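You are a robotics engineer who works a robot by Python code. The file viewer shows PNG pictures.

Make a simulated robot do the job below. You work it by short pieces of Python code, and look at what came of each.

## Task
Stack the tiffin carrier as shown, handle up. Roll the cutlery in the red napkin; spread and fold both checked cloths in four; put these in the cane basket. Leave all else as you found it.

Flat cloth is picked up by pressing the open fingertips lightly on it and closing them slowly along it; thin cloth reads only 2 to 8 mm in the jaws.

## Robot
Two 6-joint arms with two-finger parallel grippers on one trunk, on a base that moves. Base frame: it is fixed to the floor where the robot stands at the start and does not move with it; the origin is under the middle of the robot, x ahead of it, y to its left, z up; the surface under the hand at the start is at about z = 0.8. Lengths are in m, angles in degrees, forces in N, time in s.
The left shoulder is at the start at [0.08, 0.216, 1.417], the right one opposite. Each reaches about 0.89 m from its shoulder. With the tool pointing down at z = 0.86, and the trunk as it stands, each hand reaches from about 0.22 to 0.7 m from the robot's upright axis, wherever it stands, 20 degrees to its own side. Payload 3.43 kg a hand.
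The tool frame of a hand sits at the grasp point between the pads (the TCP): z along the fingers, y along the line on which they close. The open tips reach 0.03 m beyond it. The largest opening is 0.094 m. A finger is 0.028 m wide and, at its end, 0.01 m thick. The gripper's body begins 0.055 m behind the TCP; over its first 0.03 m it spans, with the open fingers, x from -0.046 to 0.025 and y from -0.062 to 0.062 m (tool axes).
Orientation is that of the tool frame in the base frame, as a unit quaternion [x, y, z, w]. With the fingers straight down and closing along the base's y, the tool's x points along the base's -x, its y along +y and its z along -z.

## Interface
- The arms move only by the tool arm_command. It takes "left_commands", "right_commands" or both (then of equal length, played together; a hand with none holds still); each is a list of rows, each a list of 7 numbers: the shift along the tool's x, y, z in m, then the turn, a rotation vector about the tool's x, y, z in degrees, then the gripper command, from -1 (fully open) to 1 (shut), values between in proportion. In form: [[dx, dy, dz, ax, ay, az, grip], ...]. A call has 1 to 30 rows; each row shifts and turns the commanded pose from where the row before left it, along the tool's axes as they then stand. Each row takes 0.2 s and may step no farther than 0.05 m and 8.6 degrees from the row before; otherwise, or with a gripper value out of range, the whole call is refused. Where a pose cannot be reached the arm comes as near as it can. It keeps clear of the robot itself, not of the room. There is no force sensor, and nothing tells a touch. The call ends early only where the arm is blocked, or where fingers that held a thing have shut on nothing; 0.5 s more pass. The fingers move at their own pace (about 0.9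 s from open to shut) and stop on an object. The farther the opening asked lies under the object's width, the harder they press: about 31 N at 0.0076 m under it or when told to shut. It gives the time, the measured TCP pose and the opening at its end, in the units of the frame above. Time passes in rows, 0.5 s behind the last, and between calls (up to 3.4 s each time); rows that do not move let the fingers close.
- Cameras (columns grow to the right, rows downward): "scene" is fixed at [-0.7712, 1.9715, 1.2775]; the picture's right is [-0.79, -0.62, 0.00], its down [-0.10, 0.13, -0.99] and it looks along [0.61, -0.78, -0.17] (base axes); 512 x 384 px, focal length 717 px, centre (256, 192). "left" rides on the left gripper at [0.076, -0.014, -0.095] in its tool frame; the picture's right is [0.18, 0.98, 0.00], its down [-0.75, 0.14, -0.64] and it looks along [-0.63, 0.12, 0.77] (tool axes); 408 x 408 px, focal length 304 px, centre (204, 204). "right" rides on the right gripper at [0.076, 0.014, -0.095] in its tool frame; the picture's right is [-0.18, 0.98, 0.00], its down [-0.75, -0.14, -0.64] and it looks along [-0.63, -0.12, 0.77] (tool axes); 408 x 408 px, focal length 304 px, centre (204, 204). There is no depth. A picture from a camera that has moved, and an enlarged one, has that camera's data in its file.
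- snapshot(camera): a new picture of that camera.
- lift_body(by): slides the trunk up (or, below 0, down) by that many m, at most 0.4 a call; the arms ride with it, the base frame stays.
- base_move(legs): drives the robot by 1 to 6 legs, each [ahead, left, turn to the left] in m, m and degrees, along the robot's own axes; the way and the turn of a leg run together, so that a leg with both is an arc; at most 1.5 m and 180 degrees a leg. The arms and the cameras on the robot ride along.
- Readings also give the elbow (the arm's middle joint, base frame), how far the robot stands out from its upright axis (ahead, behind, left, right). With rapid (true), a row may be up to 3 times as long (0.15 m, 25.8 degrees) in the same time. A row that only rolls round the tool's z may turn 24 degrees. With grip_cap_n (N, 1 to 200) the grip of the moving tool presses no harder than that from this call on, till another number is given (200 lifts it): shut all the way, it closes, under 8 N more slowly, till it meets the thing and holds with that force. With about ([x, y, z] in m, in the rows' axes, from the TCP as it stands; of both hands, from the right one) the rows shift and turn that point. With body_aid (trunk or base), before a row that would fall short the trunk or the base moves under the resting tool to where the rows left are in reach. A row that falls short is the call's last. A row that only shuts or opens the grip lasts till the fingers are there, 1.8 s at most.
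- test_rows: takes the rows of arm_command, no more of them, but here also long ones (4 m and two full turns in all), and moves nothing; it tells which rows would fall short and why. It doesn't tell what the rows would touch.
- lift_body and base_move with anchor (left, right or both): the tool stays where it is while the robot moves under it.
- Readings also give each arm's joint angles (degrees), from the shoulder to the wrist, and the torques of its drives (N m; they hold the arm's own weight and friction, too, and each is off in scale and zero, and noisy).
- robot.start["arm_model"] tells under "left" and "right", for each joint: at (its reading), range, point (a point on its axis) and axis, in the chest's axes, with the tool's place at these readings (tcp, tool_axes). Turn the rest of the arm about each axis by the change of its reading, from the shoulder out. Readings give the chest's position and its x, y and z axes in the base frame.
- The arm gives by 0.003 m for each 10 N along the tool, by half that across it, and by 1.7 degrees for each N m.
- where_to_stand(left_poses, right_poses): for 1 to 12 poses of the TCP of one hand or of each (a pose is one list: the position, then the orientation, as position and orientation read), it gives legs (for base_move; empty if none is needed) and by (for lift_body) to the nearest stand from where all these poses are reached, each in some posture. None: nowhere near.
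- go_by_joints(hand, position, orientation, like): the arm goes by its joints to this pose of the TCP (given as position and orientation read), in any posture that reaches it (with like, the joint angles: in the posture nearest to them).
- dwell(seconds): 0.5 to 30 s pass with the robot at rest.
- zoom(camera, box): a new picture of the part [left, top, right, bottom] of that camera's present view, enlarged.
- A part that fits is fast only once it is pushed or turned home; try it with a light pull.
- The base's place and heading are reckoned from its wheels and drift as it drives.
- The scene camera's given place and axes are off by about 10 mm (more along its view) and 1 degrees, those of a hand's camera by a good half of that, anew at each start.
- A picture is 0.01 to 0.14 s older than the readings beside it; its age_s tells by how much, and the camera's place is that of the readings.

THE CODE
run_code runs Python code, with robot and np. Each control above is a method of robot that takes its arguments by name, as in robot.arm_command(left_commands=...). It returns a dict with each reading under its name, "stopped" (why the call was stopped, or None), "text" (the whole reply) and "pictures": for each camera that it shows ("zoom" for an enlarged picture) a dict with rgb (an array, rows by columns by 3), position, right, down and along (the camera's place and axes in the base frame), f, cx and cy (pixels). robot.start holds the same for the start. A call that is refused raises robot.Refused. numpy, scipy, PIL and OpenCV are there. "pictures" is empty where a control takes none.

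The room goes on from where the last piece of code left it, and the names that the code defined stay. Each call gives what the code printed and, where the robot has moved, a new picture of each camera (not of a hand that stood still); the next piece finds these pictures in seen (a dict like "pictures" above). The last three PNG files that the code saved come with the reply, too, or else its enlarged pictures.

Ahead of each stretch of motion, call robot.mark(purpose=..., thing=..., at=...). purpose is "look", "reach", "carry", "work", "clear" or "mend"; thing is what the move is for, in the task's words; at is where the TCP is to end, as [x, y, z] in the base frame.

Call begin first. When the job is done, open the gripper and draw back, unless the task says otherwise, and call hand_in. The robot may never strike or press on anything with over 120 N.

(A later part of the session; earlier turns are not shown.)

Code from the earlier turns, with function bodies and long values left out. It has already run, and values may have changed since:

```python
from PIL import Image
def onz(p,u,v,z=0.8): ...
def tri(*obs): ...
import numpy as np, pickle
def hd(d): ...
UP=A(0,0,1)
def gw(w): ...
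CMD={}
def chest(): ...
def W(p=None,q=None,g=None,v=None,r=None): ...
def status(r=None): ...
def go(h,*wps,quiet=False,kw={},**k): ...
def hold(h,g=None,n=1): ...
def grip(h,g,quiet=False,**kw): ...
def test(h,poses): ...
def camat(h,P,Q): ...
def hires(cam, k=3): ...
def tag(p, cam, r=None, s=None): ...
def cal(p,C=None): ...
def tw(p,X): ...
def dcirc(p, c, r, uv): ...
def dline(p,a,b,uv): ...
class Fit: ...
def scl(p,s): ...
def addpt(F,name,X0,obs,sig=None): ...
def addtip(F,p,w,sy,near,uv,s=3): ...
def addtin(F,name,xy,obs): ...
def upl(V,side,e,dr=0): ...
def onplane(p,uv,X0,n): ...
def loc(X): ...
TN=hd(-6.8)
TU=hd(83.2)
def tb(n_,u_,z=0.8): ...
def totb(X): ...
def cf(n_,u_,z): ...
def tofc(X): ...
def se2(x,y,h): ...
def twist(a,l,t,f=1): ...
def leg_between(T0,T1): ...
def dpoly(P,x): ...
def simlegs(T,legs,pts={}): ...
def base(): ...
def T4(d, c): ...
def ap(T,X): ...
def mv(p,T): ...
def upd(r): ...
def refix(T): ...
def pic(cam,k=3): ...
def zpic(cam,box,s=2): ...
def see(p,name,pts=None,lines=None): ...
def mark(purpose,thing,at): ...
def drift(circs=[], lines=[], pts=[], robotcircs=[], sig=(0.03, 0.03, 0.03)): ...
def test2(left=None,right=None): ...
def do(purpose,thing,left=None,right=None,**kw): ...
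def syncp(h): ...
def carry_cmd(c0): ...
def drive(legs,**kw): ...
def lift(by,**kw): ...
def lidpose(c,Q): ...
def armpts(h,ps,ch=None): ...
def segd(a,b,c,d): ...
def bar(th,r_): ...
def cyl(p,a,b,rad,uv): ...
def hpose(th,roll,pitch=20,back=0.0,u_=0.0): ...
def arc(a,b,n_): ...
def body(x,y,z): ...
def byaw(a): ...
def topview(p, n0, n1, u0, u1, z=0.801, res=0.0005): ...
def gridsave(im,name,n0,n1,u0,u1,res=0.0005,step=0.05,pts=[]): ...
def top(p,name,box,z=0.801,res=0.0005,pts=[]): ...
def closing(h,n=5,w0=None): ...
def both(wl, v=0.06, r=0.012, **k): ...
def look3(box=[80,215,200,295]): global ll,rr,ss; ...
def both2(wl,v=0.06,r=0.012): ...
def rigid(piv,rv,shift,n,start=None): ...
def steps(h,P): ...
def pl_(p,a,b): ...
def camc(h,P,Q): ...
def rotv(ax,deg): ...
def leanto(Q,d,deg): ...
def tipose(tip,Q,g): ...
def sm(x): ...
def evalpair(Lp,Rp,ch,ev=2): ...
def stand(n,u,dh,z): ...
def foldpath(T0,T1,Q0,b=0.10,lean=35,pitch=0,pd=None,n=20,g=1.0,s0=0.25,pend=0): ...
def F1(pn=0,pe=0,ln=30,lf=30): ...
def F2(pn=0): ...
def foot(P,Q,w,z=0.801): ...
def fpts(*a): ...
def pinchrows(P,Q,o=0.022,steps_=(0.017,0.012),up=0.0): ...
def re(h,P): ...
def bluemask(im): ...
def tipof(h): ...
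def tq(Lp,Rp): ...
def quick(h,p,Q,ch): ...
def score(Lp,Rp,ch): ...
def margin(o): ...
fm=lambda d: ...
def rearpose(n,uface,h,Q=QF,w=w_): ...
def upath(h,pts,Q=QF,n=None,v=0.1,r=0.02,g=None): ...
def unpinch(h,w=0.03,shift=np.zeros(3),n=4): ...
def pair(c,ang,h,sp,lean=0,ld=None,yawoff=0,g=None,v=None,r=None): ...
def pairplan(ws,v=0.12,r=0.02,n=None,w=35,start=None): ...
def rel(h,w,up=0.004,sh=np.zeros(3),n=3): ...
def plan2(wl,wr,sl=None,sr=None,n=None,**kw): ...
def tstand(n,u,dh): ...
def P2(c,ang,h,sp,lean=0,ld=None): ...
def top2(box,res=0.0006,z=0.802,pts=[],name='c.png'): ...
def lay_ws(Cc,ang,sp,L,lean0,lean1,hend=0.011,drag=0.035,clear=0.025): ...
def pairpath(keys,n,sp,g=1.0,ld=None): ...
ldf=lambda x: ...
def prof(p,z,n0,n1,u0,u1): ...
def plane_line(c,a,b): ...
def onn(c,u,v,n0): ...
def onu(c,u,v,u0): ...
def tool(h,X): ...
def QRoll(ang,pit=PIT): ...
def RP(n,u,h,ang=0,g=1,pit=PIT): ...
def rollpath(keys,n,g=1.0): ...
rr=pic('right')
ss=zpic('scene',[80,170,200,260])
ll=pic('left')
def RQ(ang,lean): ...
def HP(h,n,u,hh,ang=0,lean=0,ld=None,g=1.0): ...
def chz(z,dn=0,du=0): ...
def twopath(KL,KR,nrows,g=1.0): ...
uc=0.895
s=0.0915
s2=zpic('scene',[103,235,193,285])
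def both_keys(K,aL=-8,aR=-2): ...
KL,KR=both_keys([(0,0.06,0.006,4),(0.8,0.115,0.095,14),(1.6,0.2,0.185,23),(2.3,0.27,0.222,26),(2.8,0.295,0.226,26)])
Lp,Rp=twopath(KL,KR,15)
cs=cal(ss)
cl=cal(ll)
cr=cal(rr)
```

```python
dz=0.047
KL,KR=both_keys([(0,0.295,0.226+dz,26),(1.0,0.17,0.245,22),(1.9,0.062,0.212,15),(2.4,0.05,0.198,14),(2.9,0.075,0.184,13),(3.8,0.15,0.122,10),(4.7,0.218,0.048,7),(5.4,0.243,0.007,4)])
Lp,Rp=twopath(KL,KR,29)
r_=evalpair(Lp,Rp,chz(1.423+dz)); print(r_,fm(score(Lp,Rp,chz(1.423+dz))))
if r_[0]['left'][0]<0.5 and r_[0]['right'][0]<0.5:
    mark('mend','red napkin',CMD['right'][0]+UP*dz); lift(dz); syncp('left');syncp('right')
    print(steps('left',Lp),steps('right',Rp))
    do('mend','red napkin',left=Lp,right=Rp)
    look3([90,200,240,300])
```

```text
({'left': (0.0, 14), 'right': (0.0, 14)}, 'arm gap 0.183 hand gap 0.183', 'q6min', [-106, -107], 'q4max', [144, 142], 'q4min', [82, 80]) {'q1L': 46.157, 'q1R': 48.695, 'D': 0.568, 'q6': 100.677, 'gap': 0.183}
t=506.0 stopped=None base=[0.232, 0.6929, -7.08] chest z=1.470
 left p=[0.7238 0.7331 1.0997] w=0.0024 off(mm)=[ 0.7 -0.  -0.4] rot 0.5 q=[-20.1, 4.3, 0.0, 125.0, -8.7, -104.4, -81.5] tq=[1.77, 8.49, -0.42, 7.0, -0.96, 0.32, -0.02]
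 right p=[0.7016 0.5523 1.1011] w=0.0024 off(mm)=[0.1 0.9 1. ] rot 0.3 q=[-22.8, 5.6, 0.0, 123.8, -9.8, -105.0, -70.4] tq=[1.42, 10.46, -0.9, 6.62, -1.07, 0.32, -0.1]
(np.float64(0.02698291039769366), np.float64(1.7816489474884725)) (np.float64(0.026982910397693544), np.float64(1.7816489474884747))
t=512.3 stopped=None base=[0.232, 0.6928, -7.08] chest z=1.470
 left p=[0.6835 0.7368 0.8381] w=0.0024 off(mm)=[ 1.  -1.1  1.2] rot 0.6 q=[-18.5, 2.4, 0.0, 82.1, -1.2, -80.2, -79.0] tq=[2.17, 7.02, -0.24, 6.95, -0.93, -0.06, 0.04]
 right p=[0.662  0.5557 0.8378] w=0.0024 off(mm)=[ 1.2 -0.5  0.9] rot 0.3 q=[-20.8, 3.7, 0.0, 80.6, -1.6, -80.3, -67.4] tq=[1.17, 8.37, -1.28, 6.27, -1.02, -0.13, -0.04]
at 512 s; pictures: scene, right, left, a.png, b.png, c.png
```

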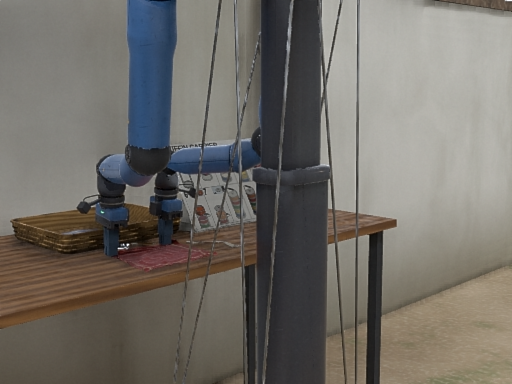

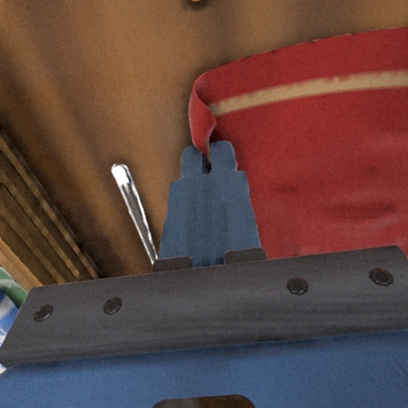

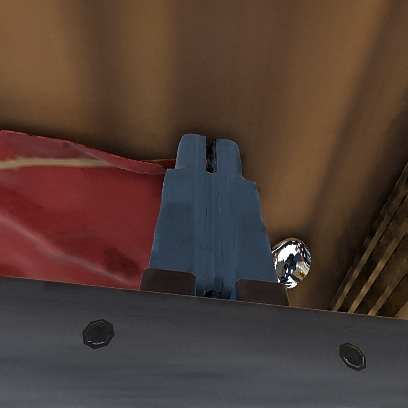

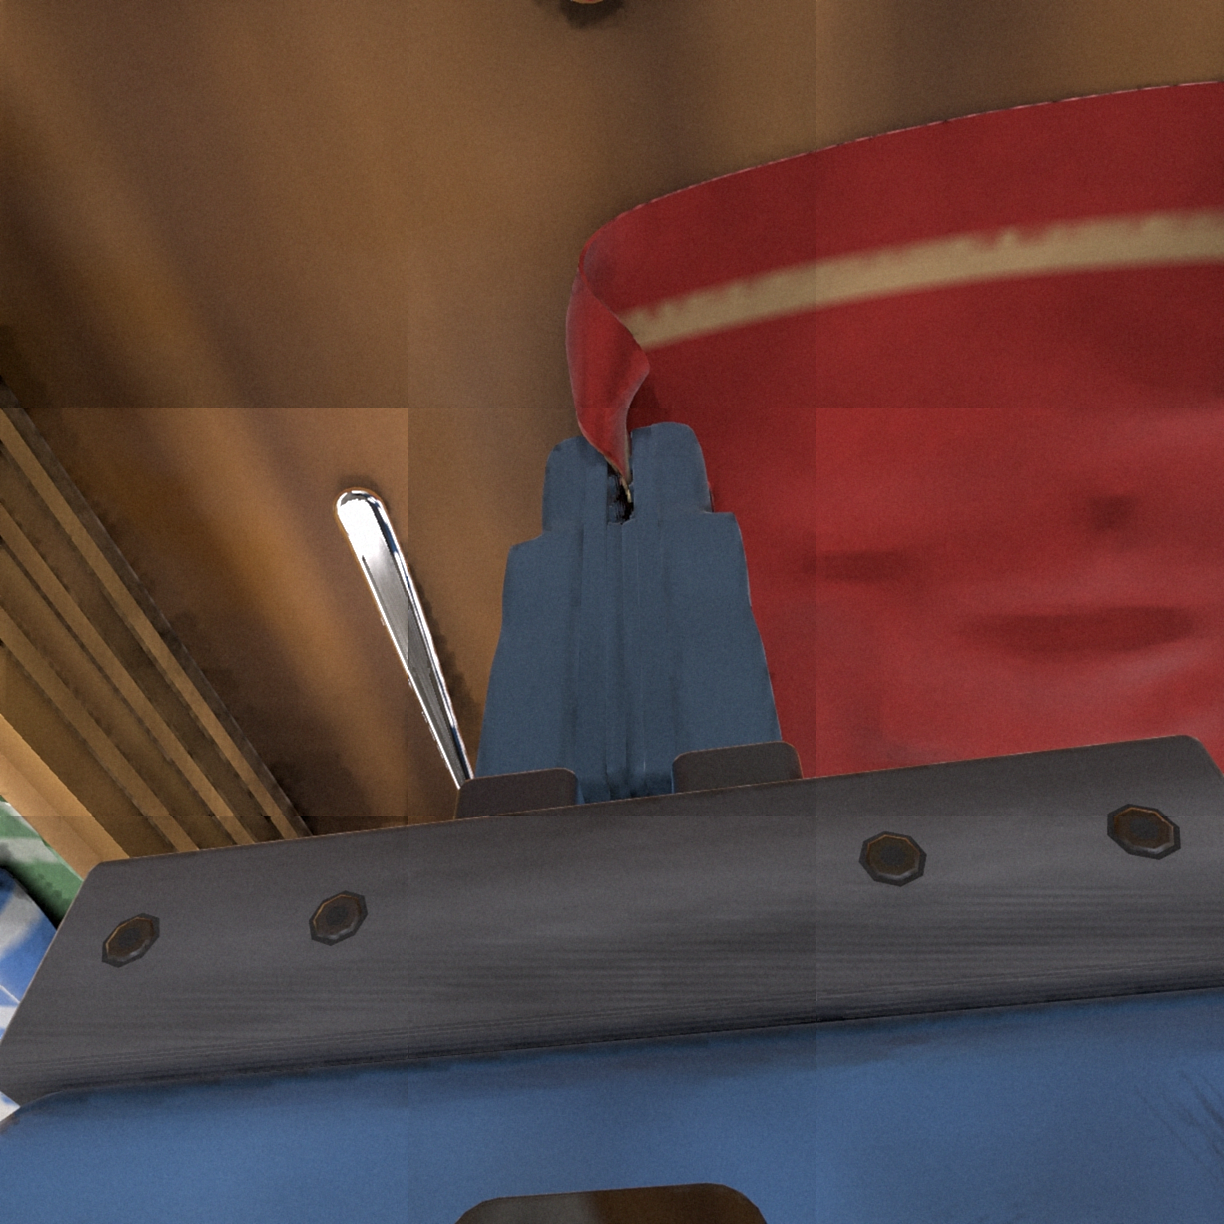

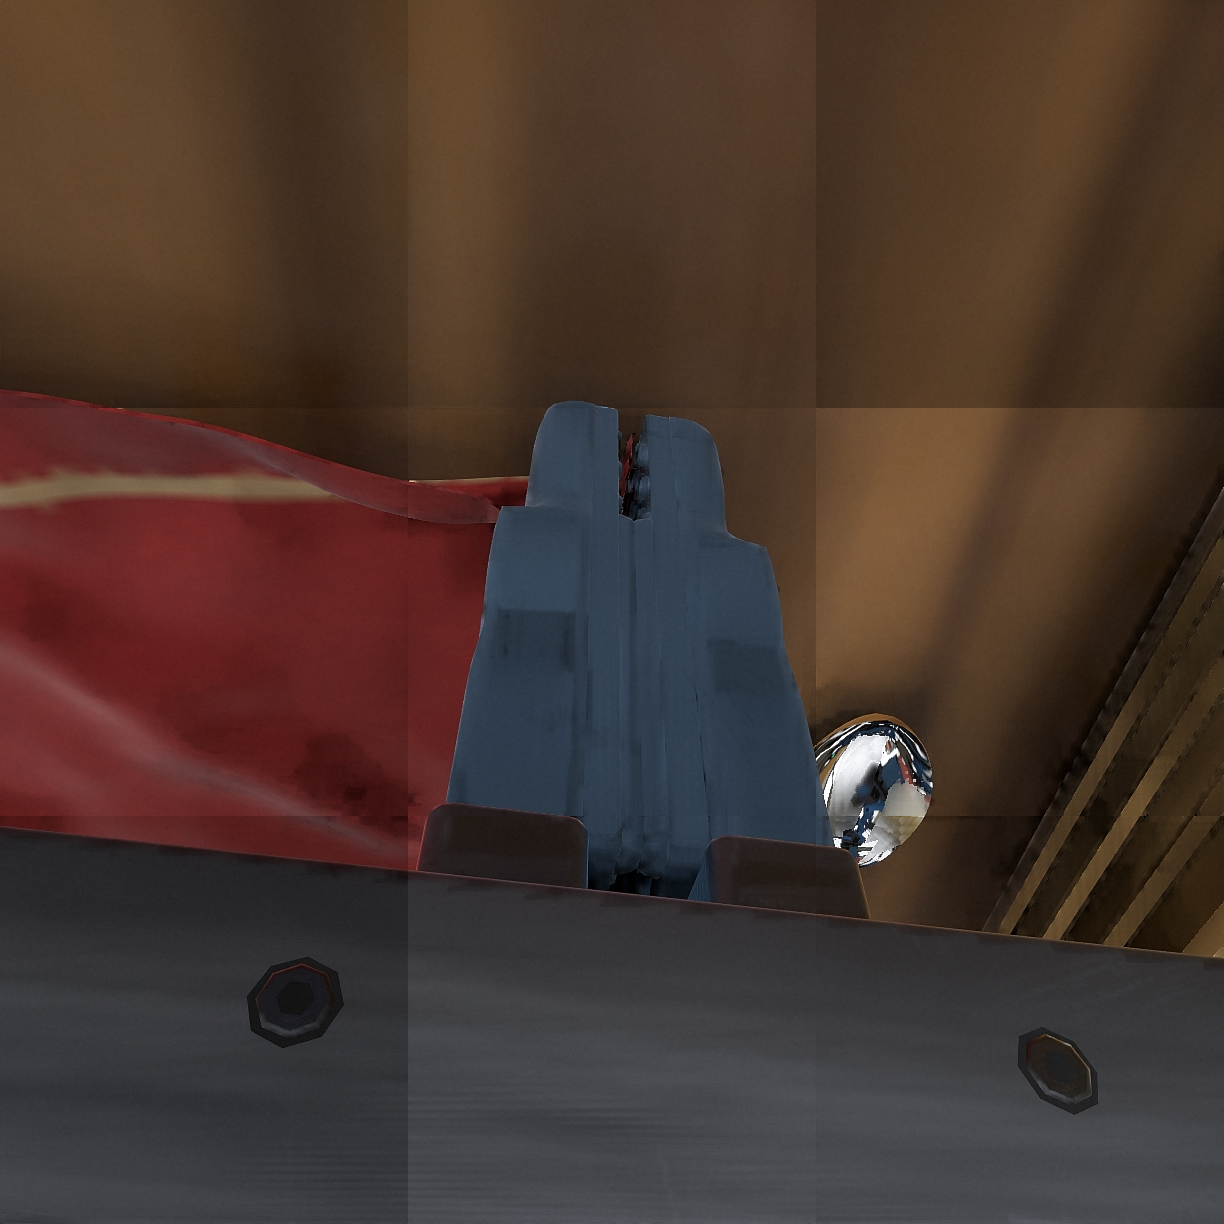

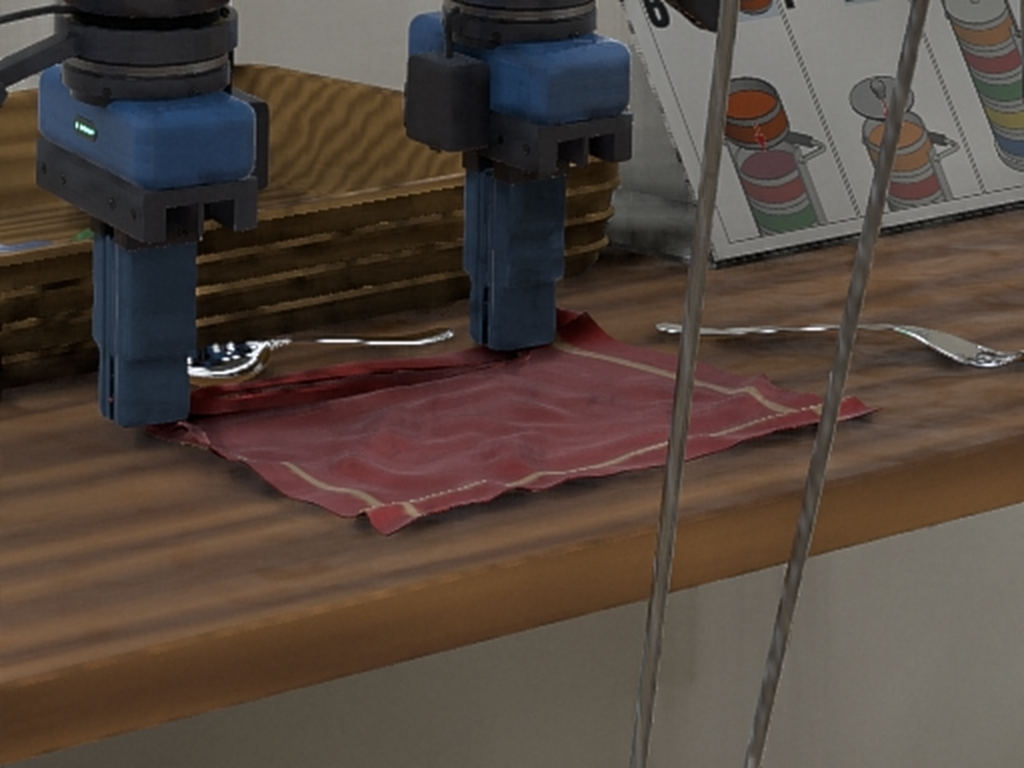

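```python
dz=-0.085
L1=rel('left',0.028,up=0.003,sh=TN*0.008,n=4); R1=rel('right',0.028,up=0.003,sh=TN*0.006,n=4)
Lh=HP('left',0.292,0.875,0.075-dz,0,12,g=gw(0.024)); Rh=HP('right',0.505,0.747,0.085-dz,-78,24,hd(5.2),g=gw(0.034))
wl=[W(L1[-1][0]+UP*0.07+TU*0.005,None,gw(0.03),v=0.12),W(*Lh)]
wr=[W(R1[-1][0]+UP*0.09,None,gw(0.03),v=0.12),W(tb(0.36,0.765,1.005),HP('right',0,0,0,-45,18)[1]),W(*Rh)]
L2,R2=plan2(wl,wr,sl=L1[-1],sr=R1[-1],v=0.2,r=0.04)
Lp,Rp=L1+L2,R1+R2
print(len(Lp),steps('left',Lp),steps('right',Rp),evalpair(Lp,Rp,chest()),tq(Lp,Rp))
print('pick',fm(score([HP('left',0.297,0.868,0.003,0,8)],[HP('right',0.512,0.749,0.014,-78,22,hd(5.2))],chz(1.385))))
print('cam',[totb(p+Q.apply([0.076,0.014,-0.095])).round(2) for p,Q,g in Rp[4::3]])
```

```text
21 (np.float64(0.018923113916688928), np.float64(1.4684771781557953)) (np.float64(0.027013866027569396), np.float64(6.920013343465539)) ({'left': (0.0, 20), 'right': (0.0, 16)}, 'arm gap 0.164 hand gap 0.183', 'q6min', [-98, -96], 'q4max', [97, 98], 'q4min', [81, 67]) (True, '')
pick {'q1L': 31.336, 'q1R': 6.373, 'D': 0.655, 'q6': 81.494, 'gap': 0.157}
cam [array([0.22, 0.73, 0.95]), array([0.22, 0.73, 1.01]), array([0.24, 0.72, 1.04]), array([0.26, 0.72, 1.07]), array([0.31, 0.72, 1.07]), array([0.38, 0.73, 1.05])]
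at 512 s; pictures: scene
```

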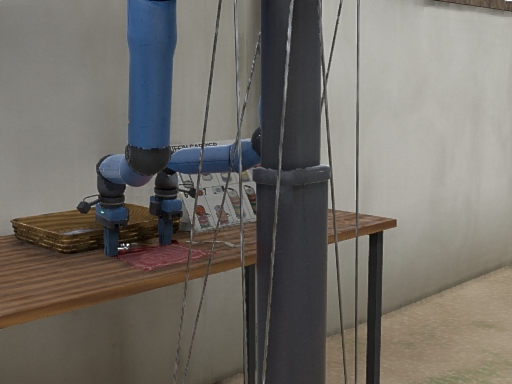

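```python
do('mend','big spoon and teaspoon',left=Lp,right=Rp)
ss=zpic('scene',[90,200,240,300]); see(ss,'d.png'); ss_nap=ss
mark('mend','big spoon and teaspoon',CMD['right'][0]+UP*dz); lift(dz); syncp('left');syncp('right')
rr=pic('right');ll=pic('left');see(rr,'a.png');see(ll,'b.png');Image.open('d.png').save('d.png')
```

```text
t=517.1 stopped=None base=[0.232, 0.6929, -7.08] chest z=1.470
 left p=[0.7135 0.6219 0.9896] w=0.0255 off(mm)=[-0.3  0.   0.3] rot 0.2 q=[-32.0, 12.9, 0.0, 95.6, -6.4, -98.3, -59.3] tq=[0.2, 11.96, -0.02, 7.44, 0.02, 0.36, -0.01]
 right p=[0.9037 0.4675 0.9976] w=0.0343 off(mm)=[-0.5 -0.2  0.2] rot 0.4 q=[-6.2, 30.7, 0.0, 67.3, 2.3, -74.2, -6.4] tq=[-0.16, 18.56, -0.87, 7.59, -0.08, 0.59, -0.09]
t=518.7 stopped=None base=[0.232, 0.6928, -7.08] chest z=1.385
 left p=[0.7135 0.622  0.9058] w=0.0255 off(mm)=[-0.3  0.2  1.8] rot 0.2 q=[-32.0, 12.8, 0.0, 95.8, -6.4, -98.4, -59.3] tq=[0.1, 11.22, -0.24, 7.19, -0.01, 0.46, 0.12]
 right p=[0.9037 0.4671 0.9122] w=0.0343 off(mm)=[-0.5 -0.5  0.1] rot 0.4 q=[-6.2, 30.7, 0.0, 67.3, 2.3, -74.1, -6.5] tq=[-0.02, 19.26, -0.73, 7.84, -0.06, 0.69, -0.08]
at 519 s; pictures: scene, right, left, a.png, b.png, d.png
```

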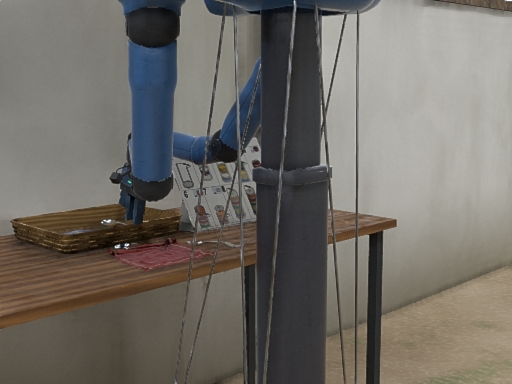

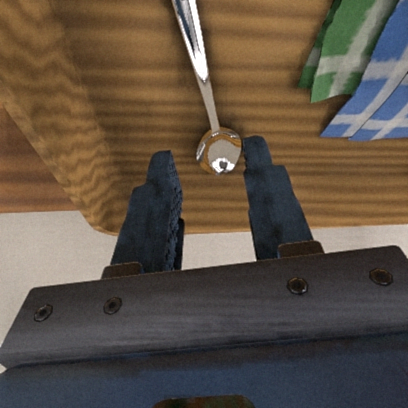

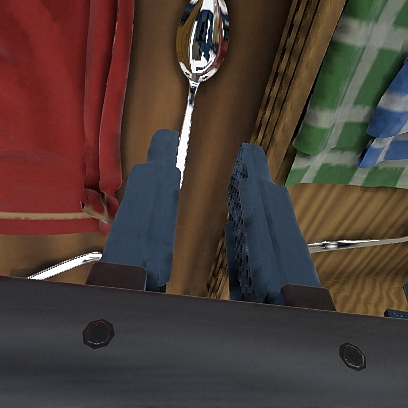

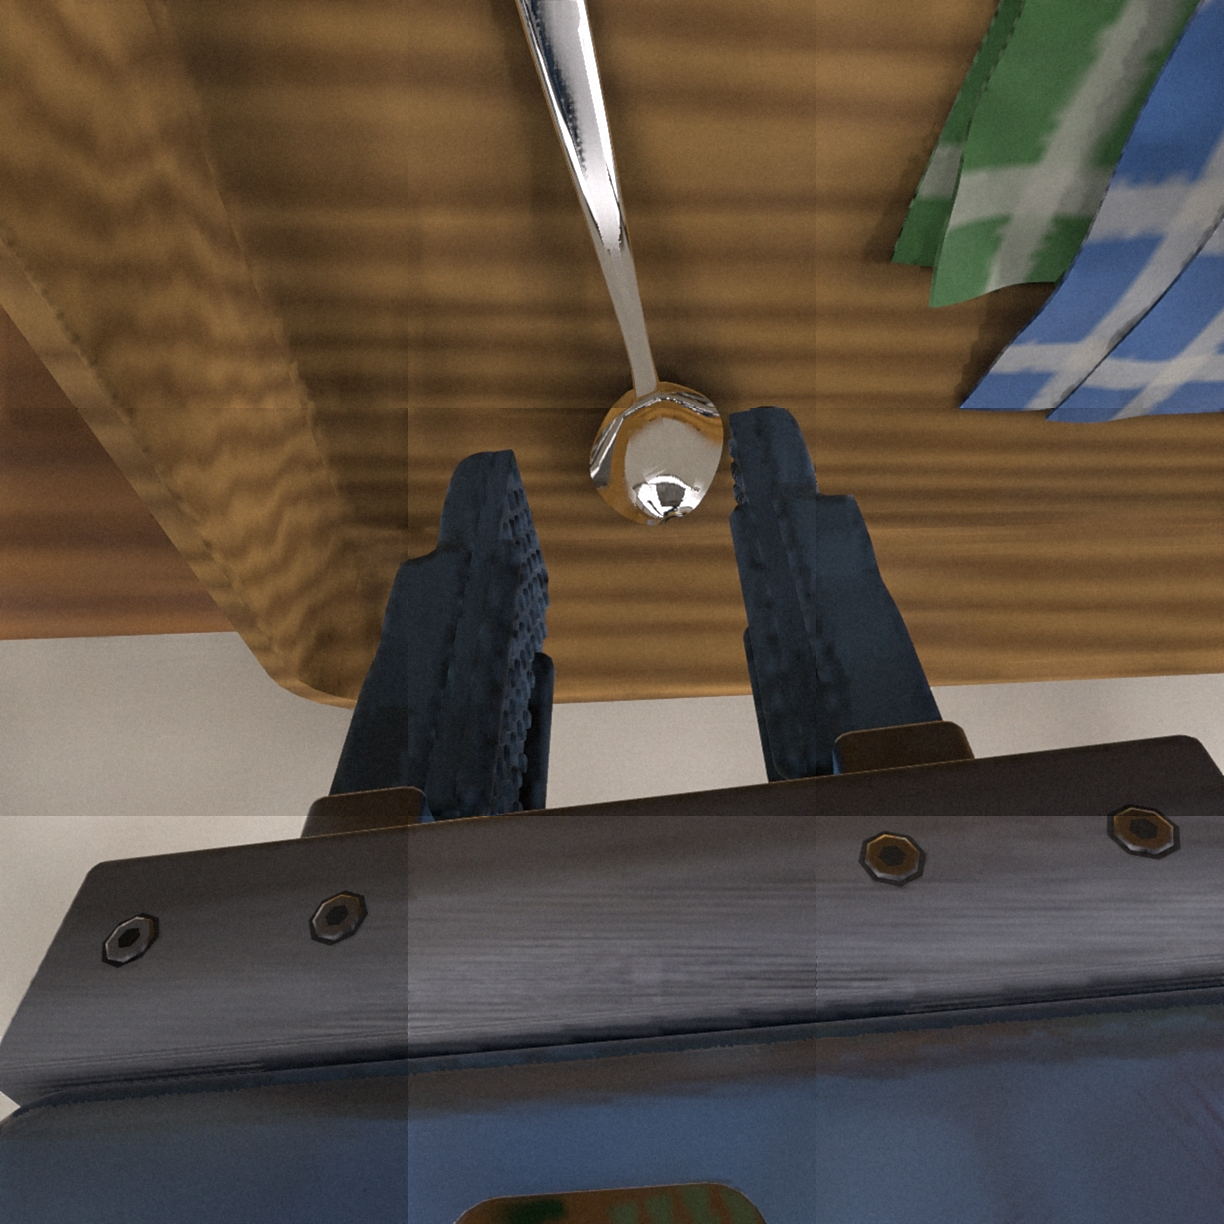

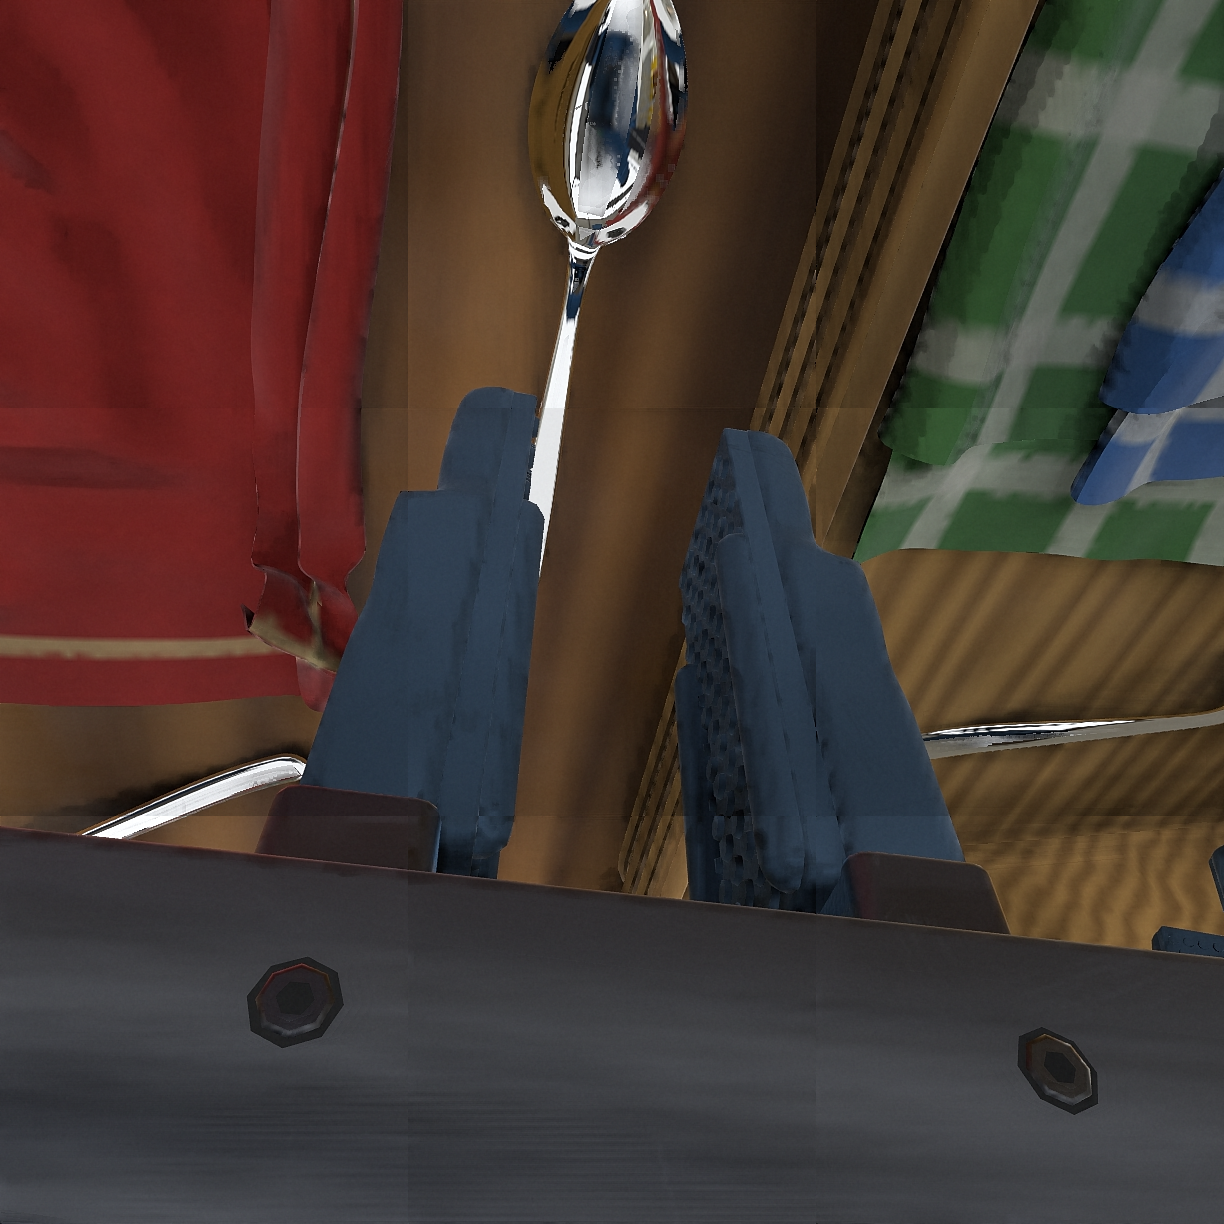

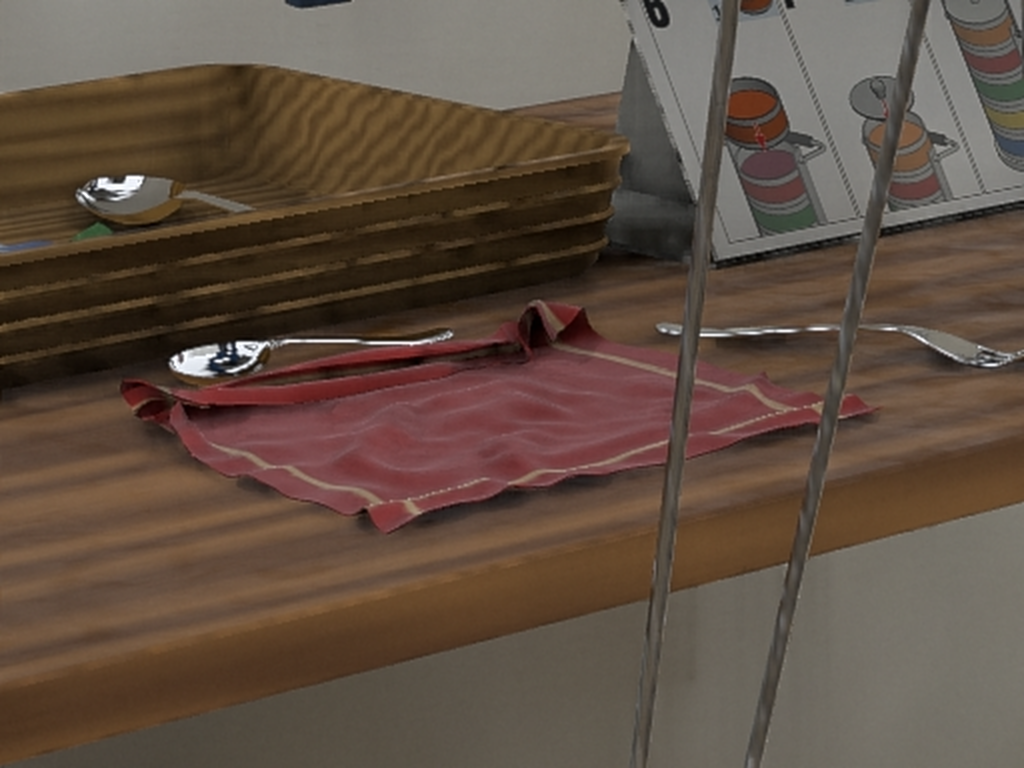

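```python
cl=cal(ll);cr=cal(rr);cs=cal(ss_nap)
X,e=tri((cr,647,392),(cs,185,193)); print('sp neck',totb(X),e, totb(onz(cr,647,392,0.822)))
X,e=tri((cr,668,519),(cs,77,193)); print('sp tip',totb(X),e)
for px,z in (((610,240),0.819),((580,120),0.815),((551,0),0.812)): print('sp handle',totb(onz(cr,*px,z)))
for px,z in (((584,252),0.812),((566,345),0.810),((545,480),0.806)): print('ts',totb(onz(cl,*px,z)))
for nm,px in (('near L',(387,535)),('near R',(880,408)),('near mid',(640,468)),('far L',(122,385)),('far R',(585,310))): print(nm,totb(onz(cs,*px,0.801 if 'near' in nm else 0.815)))
print('right edge',totb(onz(cl,100,706,0.802)),totb(onz(cl,290,696,0.802)),'far edge',totb(onz(cl,400,50,0.806)),totb(onz(cl,362,500,0.808)),'pleat',totb(onz(cl,255,300,0.81)))
top(ll,'c.png',(0.15,0.36,0.72,0.98),z=0.808,res=0.0003)
```

```text
sp neck [0.5514 0.7588 0.8212] [0.0012594924563565123, 0.0012594924563566613] [0.5489 0.7578 0.822 ]
sp tip [0.6219 0.7723 0.8132] [0.0012971775912540252, 0.0012971775912540176]
sp handle [0.5056 0.7467 0.819 ]
sp handle [0.482  0.7402 0.815 ]
sp handle [0.4626 0.7351 0.812 ]
ts [0.2966 0.8887 0.812 ]
ts [0.2964 0.8685 0.81  ]
ts [0.2973 0.8325 0.806 ]
near L [0.0573 1.0114 0.801 ]
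near R [0.0715 0.7576 0.801 ]
near mid [0.0664 0.8858 0.801 ]
far L [0.2731 0.9801 0.815 ]
far R [0.2473 0.7663 0.815 ]
right edge [0.1892 0.7545 0.802 ] [0.2366 0.7568 0.802 ] far edge [0.2609 0.9167 0.806 ] [0.2552 0.8263 0.808 ] pleat [0.2353 0.8722 0.81  ]
at 519 s; pictures: c.png
```

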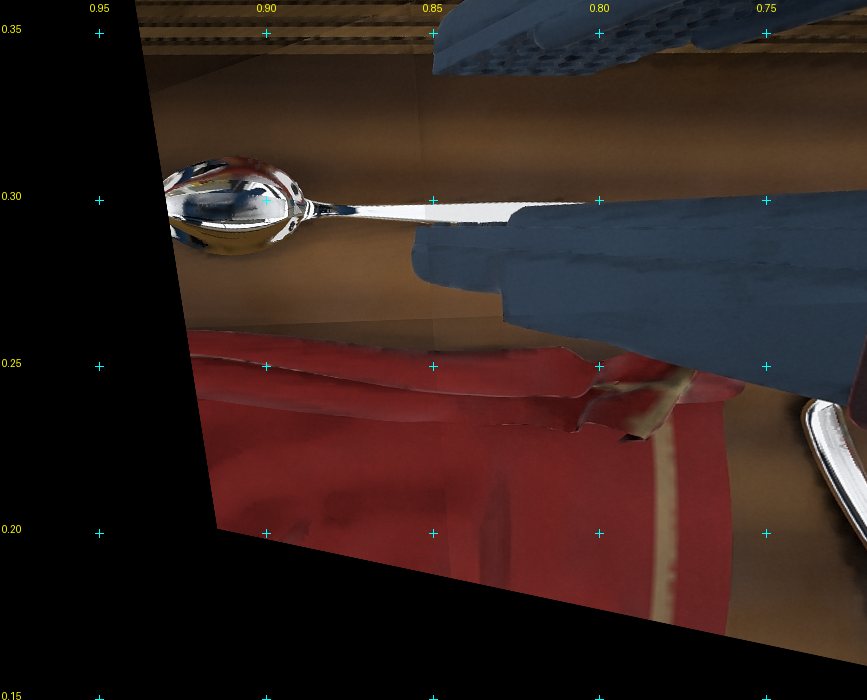

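```python
Ld=HP('left',0.2965,0.869,0.0035,0,8,g=gw(0.023)); Rd=HP('right',0.517,0.7497,0.0148,-75,22,hd(8.2),g=gw(0.03))
Lp,Rp=plan2([W(Ld[0]+UP*0.03-TN*0.002,Ld[1],Ld[2]),W(*Ld,v=0.06)],[W(Rd[0]+UP*0.03,Rd[1],Rd[2]),W(*Rd,v=0.06)],v=0.12,r=0.01)
print(fm(score(Lp,Rp,chest())),tq(Lp,Rp))
do('mend','big spoon and teaspoon',left=Lp,right=Rp)
do('mend','big spoon and teaspoon',left=hold('left',1.0,1),right=hold('right',1.0,1),grip_cap_n=20)
look3([90,200,240,300])
```

```text
{'q1L': 31.876, 'q1R': 6.029, 'D': 0.659, 'q6': 90.825, 'gap': 0.159} (True, '')
t=520.4 stopped=None base=[0.232, 0.6929, -7.08] chest z=1.385
 left p=[0.7195 0.615  0.8328] w=0.0224 off(mm)=[-0.1 -0.1 -0.4] rot 0.3 q=[-31.2, 15.1, 0.0, 79.9, -4.1, -88.0, -58.7] tq=[0.0, 12.15, -0.21, 6.5, 0.06, 0.31, 0.05]
 right p=[0.917  0.4684 0.8427] w=0.0316 off(mm)=[-0.5 -0.1  0.1] rot 0.3 q=[-5.9, 37.3, 0.0, 43.7, 4.1, -59.2, -10.7] tq=[-0.16, 20.1, -0.73, 7.86, -0.12, 0.51, -0.02]
t=522.0 stopped=None base=[0.232, 0.6929, -7.08] chest z=1.385
 left p=[0.7195 0.615  0.8324] w=0.0051 off(mm)=[-0.1 -0.1 -0.8] rot 0.2 q=[-31.2, 15.1, 0.0, 79.9, -4.1, -88.0, -58.7] tq=[-0.03, 12.54, -0.21, 7.21, -0.06, 0.29, 0.07]
 right p=[0.9172 0.468  0.8424] w=0.0071 off(mm)=[-0.3 -0.5 -0.2] rot 0.3 q=[-5.9, 37.3, 0.0, 43.7, 4.1, -59.2, -10.7] tq=[0.39, 21.03, -0.79, 7.13, -0.01, 0.61, 0.0]
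at 522 s; pictures: scene, right, left, a.png, b.png, c.png
```

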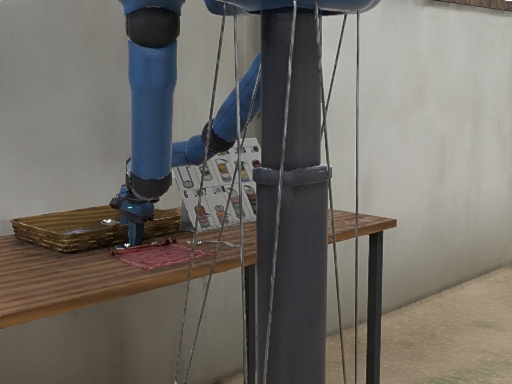

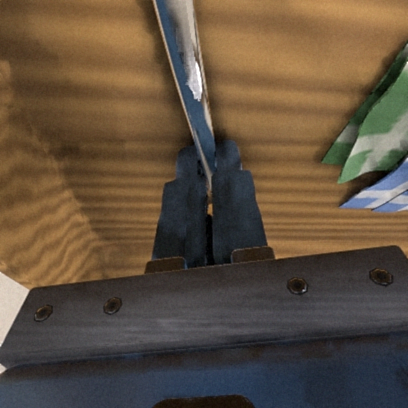

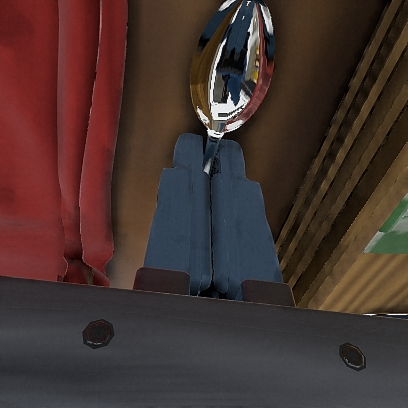

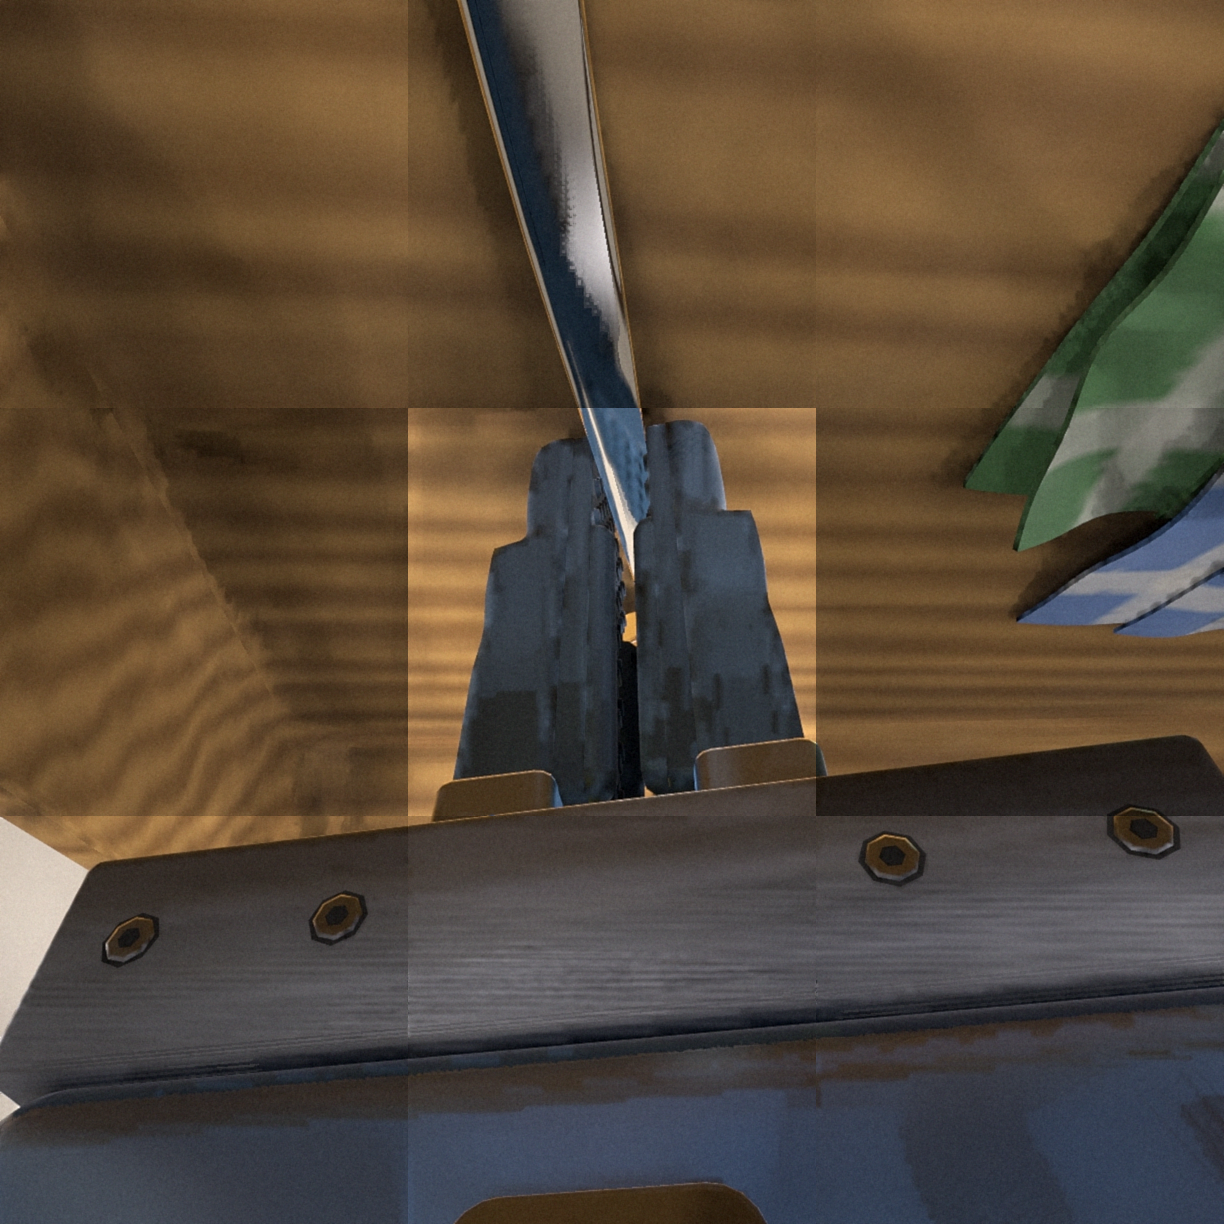

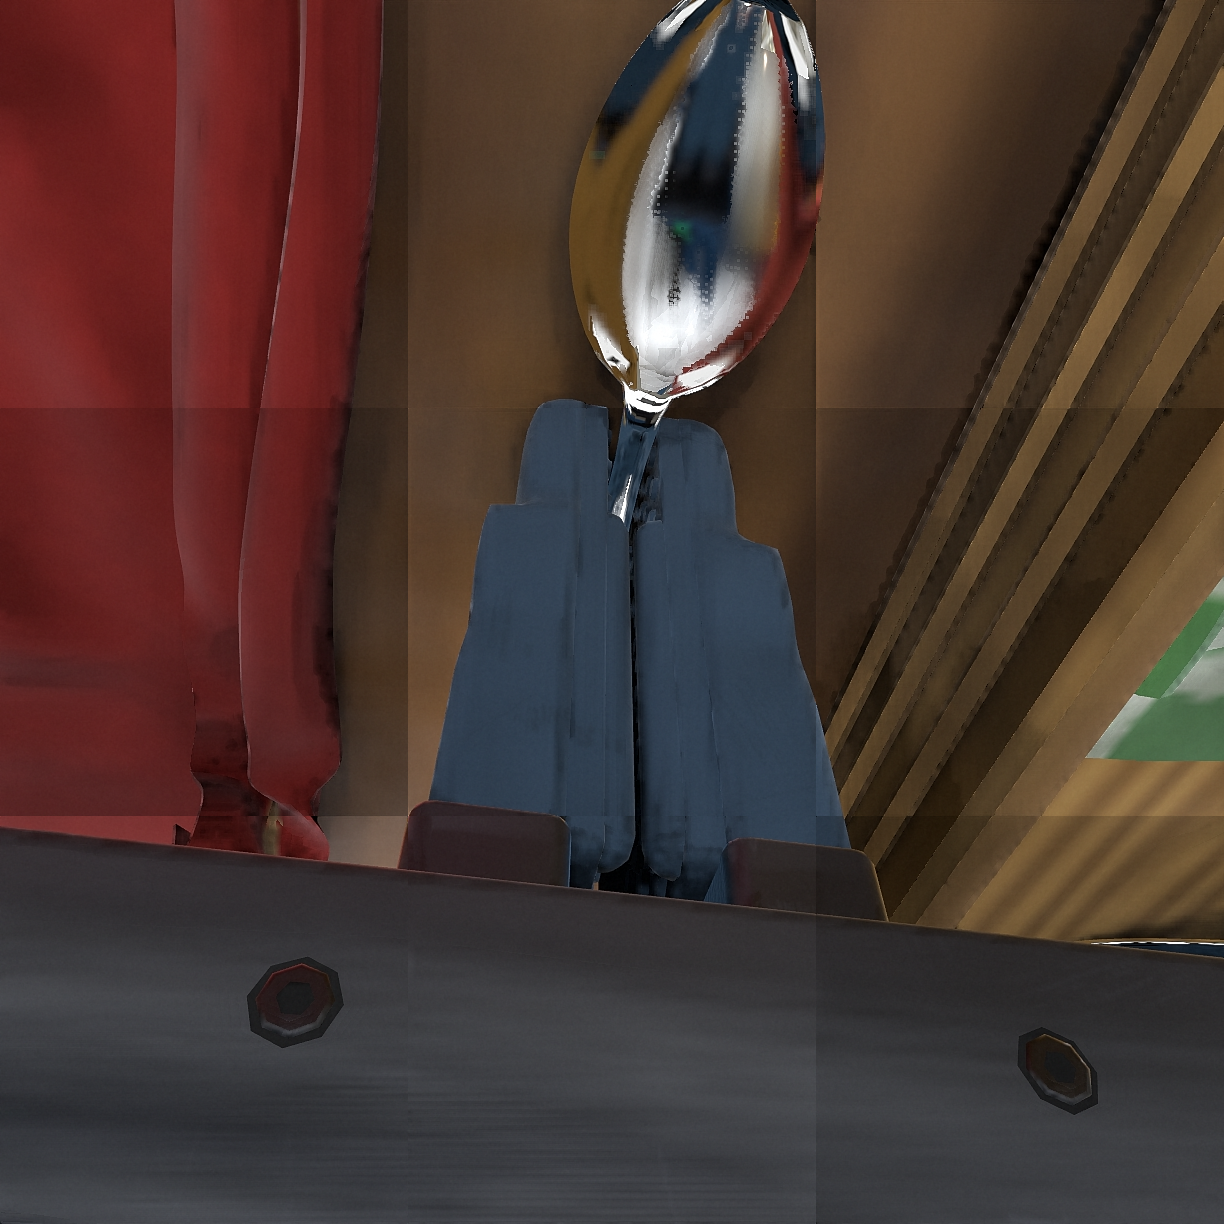

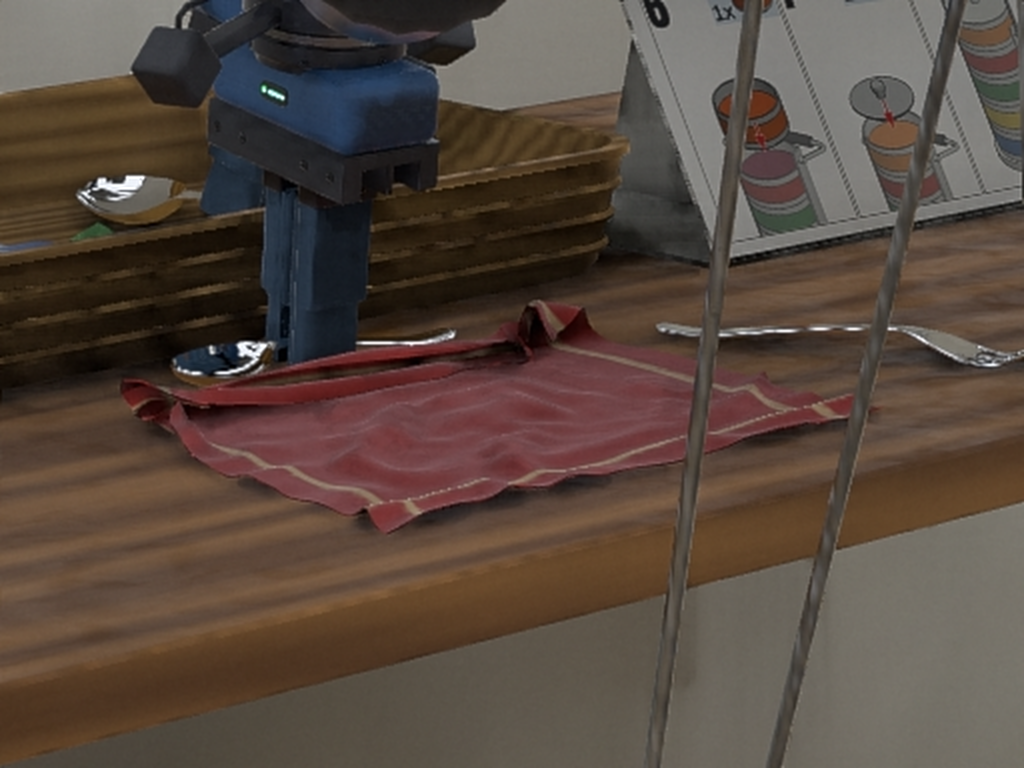

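```python
NA=0.152
KL=[(0,0.2965,0.869,0.0035,0,8,-6.8),(0.7,0.28,0.885,0.05,0,10,-6.8),(1.8,0.2,1.04,0.09,0,14,-6.8),(2.6,0.17,1.09,0.10,0,15,-6.8),(4.4,0.17,1.09,0.10,0,15,-6.8)]
KR=[(0,0.517,0.7497,0.0148,-75,22,8.2),(0.8,0.505,0.752,0.065,-75,22,8.2),(1.5,0.44,0.765,0.09,-64,22,19.2),(2.6,0.29,0.80,0.09,-33,22,50.2),(3.7,0.175,0.862,0.06,-5,22,78.2),(4.4,NA,0.876,0.028,0,22,83.2)]
Lp,Rp=twopath(KL,KR,23)
print(steps('left',Lp),steps('right',Rp),evalpair(Lp,Rp,chest()),tq(Lp,Rp))
do('mend','big spoon',left=Lp,right=Rp)
look3([90,200,240,300])
```

```text
(np.float64(0.03904532494432923), np.float64(0.805992911523766)) (np.float64(0.027837508181559903), np.float64(5.925404910309553)) ({'left': (0.0, 8), 'right': (0.0, 10)}, 'arm gap 0.162 hand gap 0.222', 'q6min', [-101, -99], 'q4max', [132, 114], 'q4min', [83, 48]) (True, '')
t=527.0 stopped=None base=[0.232, 0.6929, -7.08] chest z=1.385
 left p=[0.6162 0.8503 0.9275] w=0.0051 off(mm)=[-0.4  0.3 -1.5] rot 0.4 q=[-3.1, -17.8, 0.0, 132.1, -0.7, -99.4, -86.4] tq=[-0.11, 2.54, -0.33, 7.31, 0.09, 0.48, 0.03]
 right p=[0.5798 0.6278 0.8551] w=0.0071 off(mm)=[ 0.   0.3 -0.7] rot 0.6 q=[-23.3, -9.0, 0.0, 110.1, 19.8, -92.2, -64.5] tq=[0.03, 7.2, -0.7, 7.19, 0.37, 0.41, -0.04]
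at 527 s; pictures: scene, right, left, a.png, b.png, c.png
```

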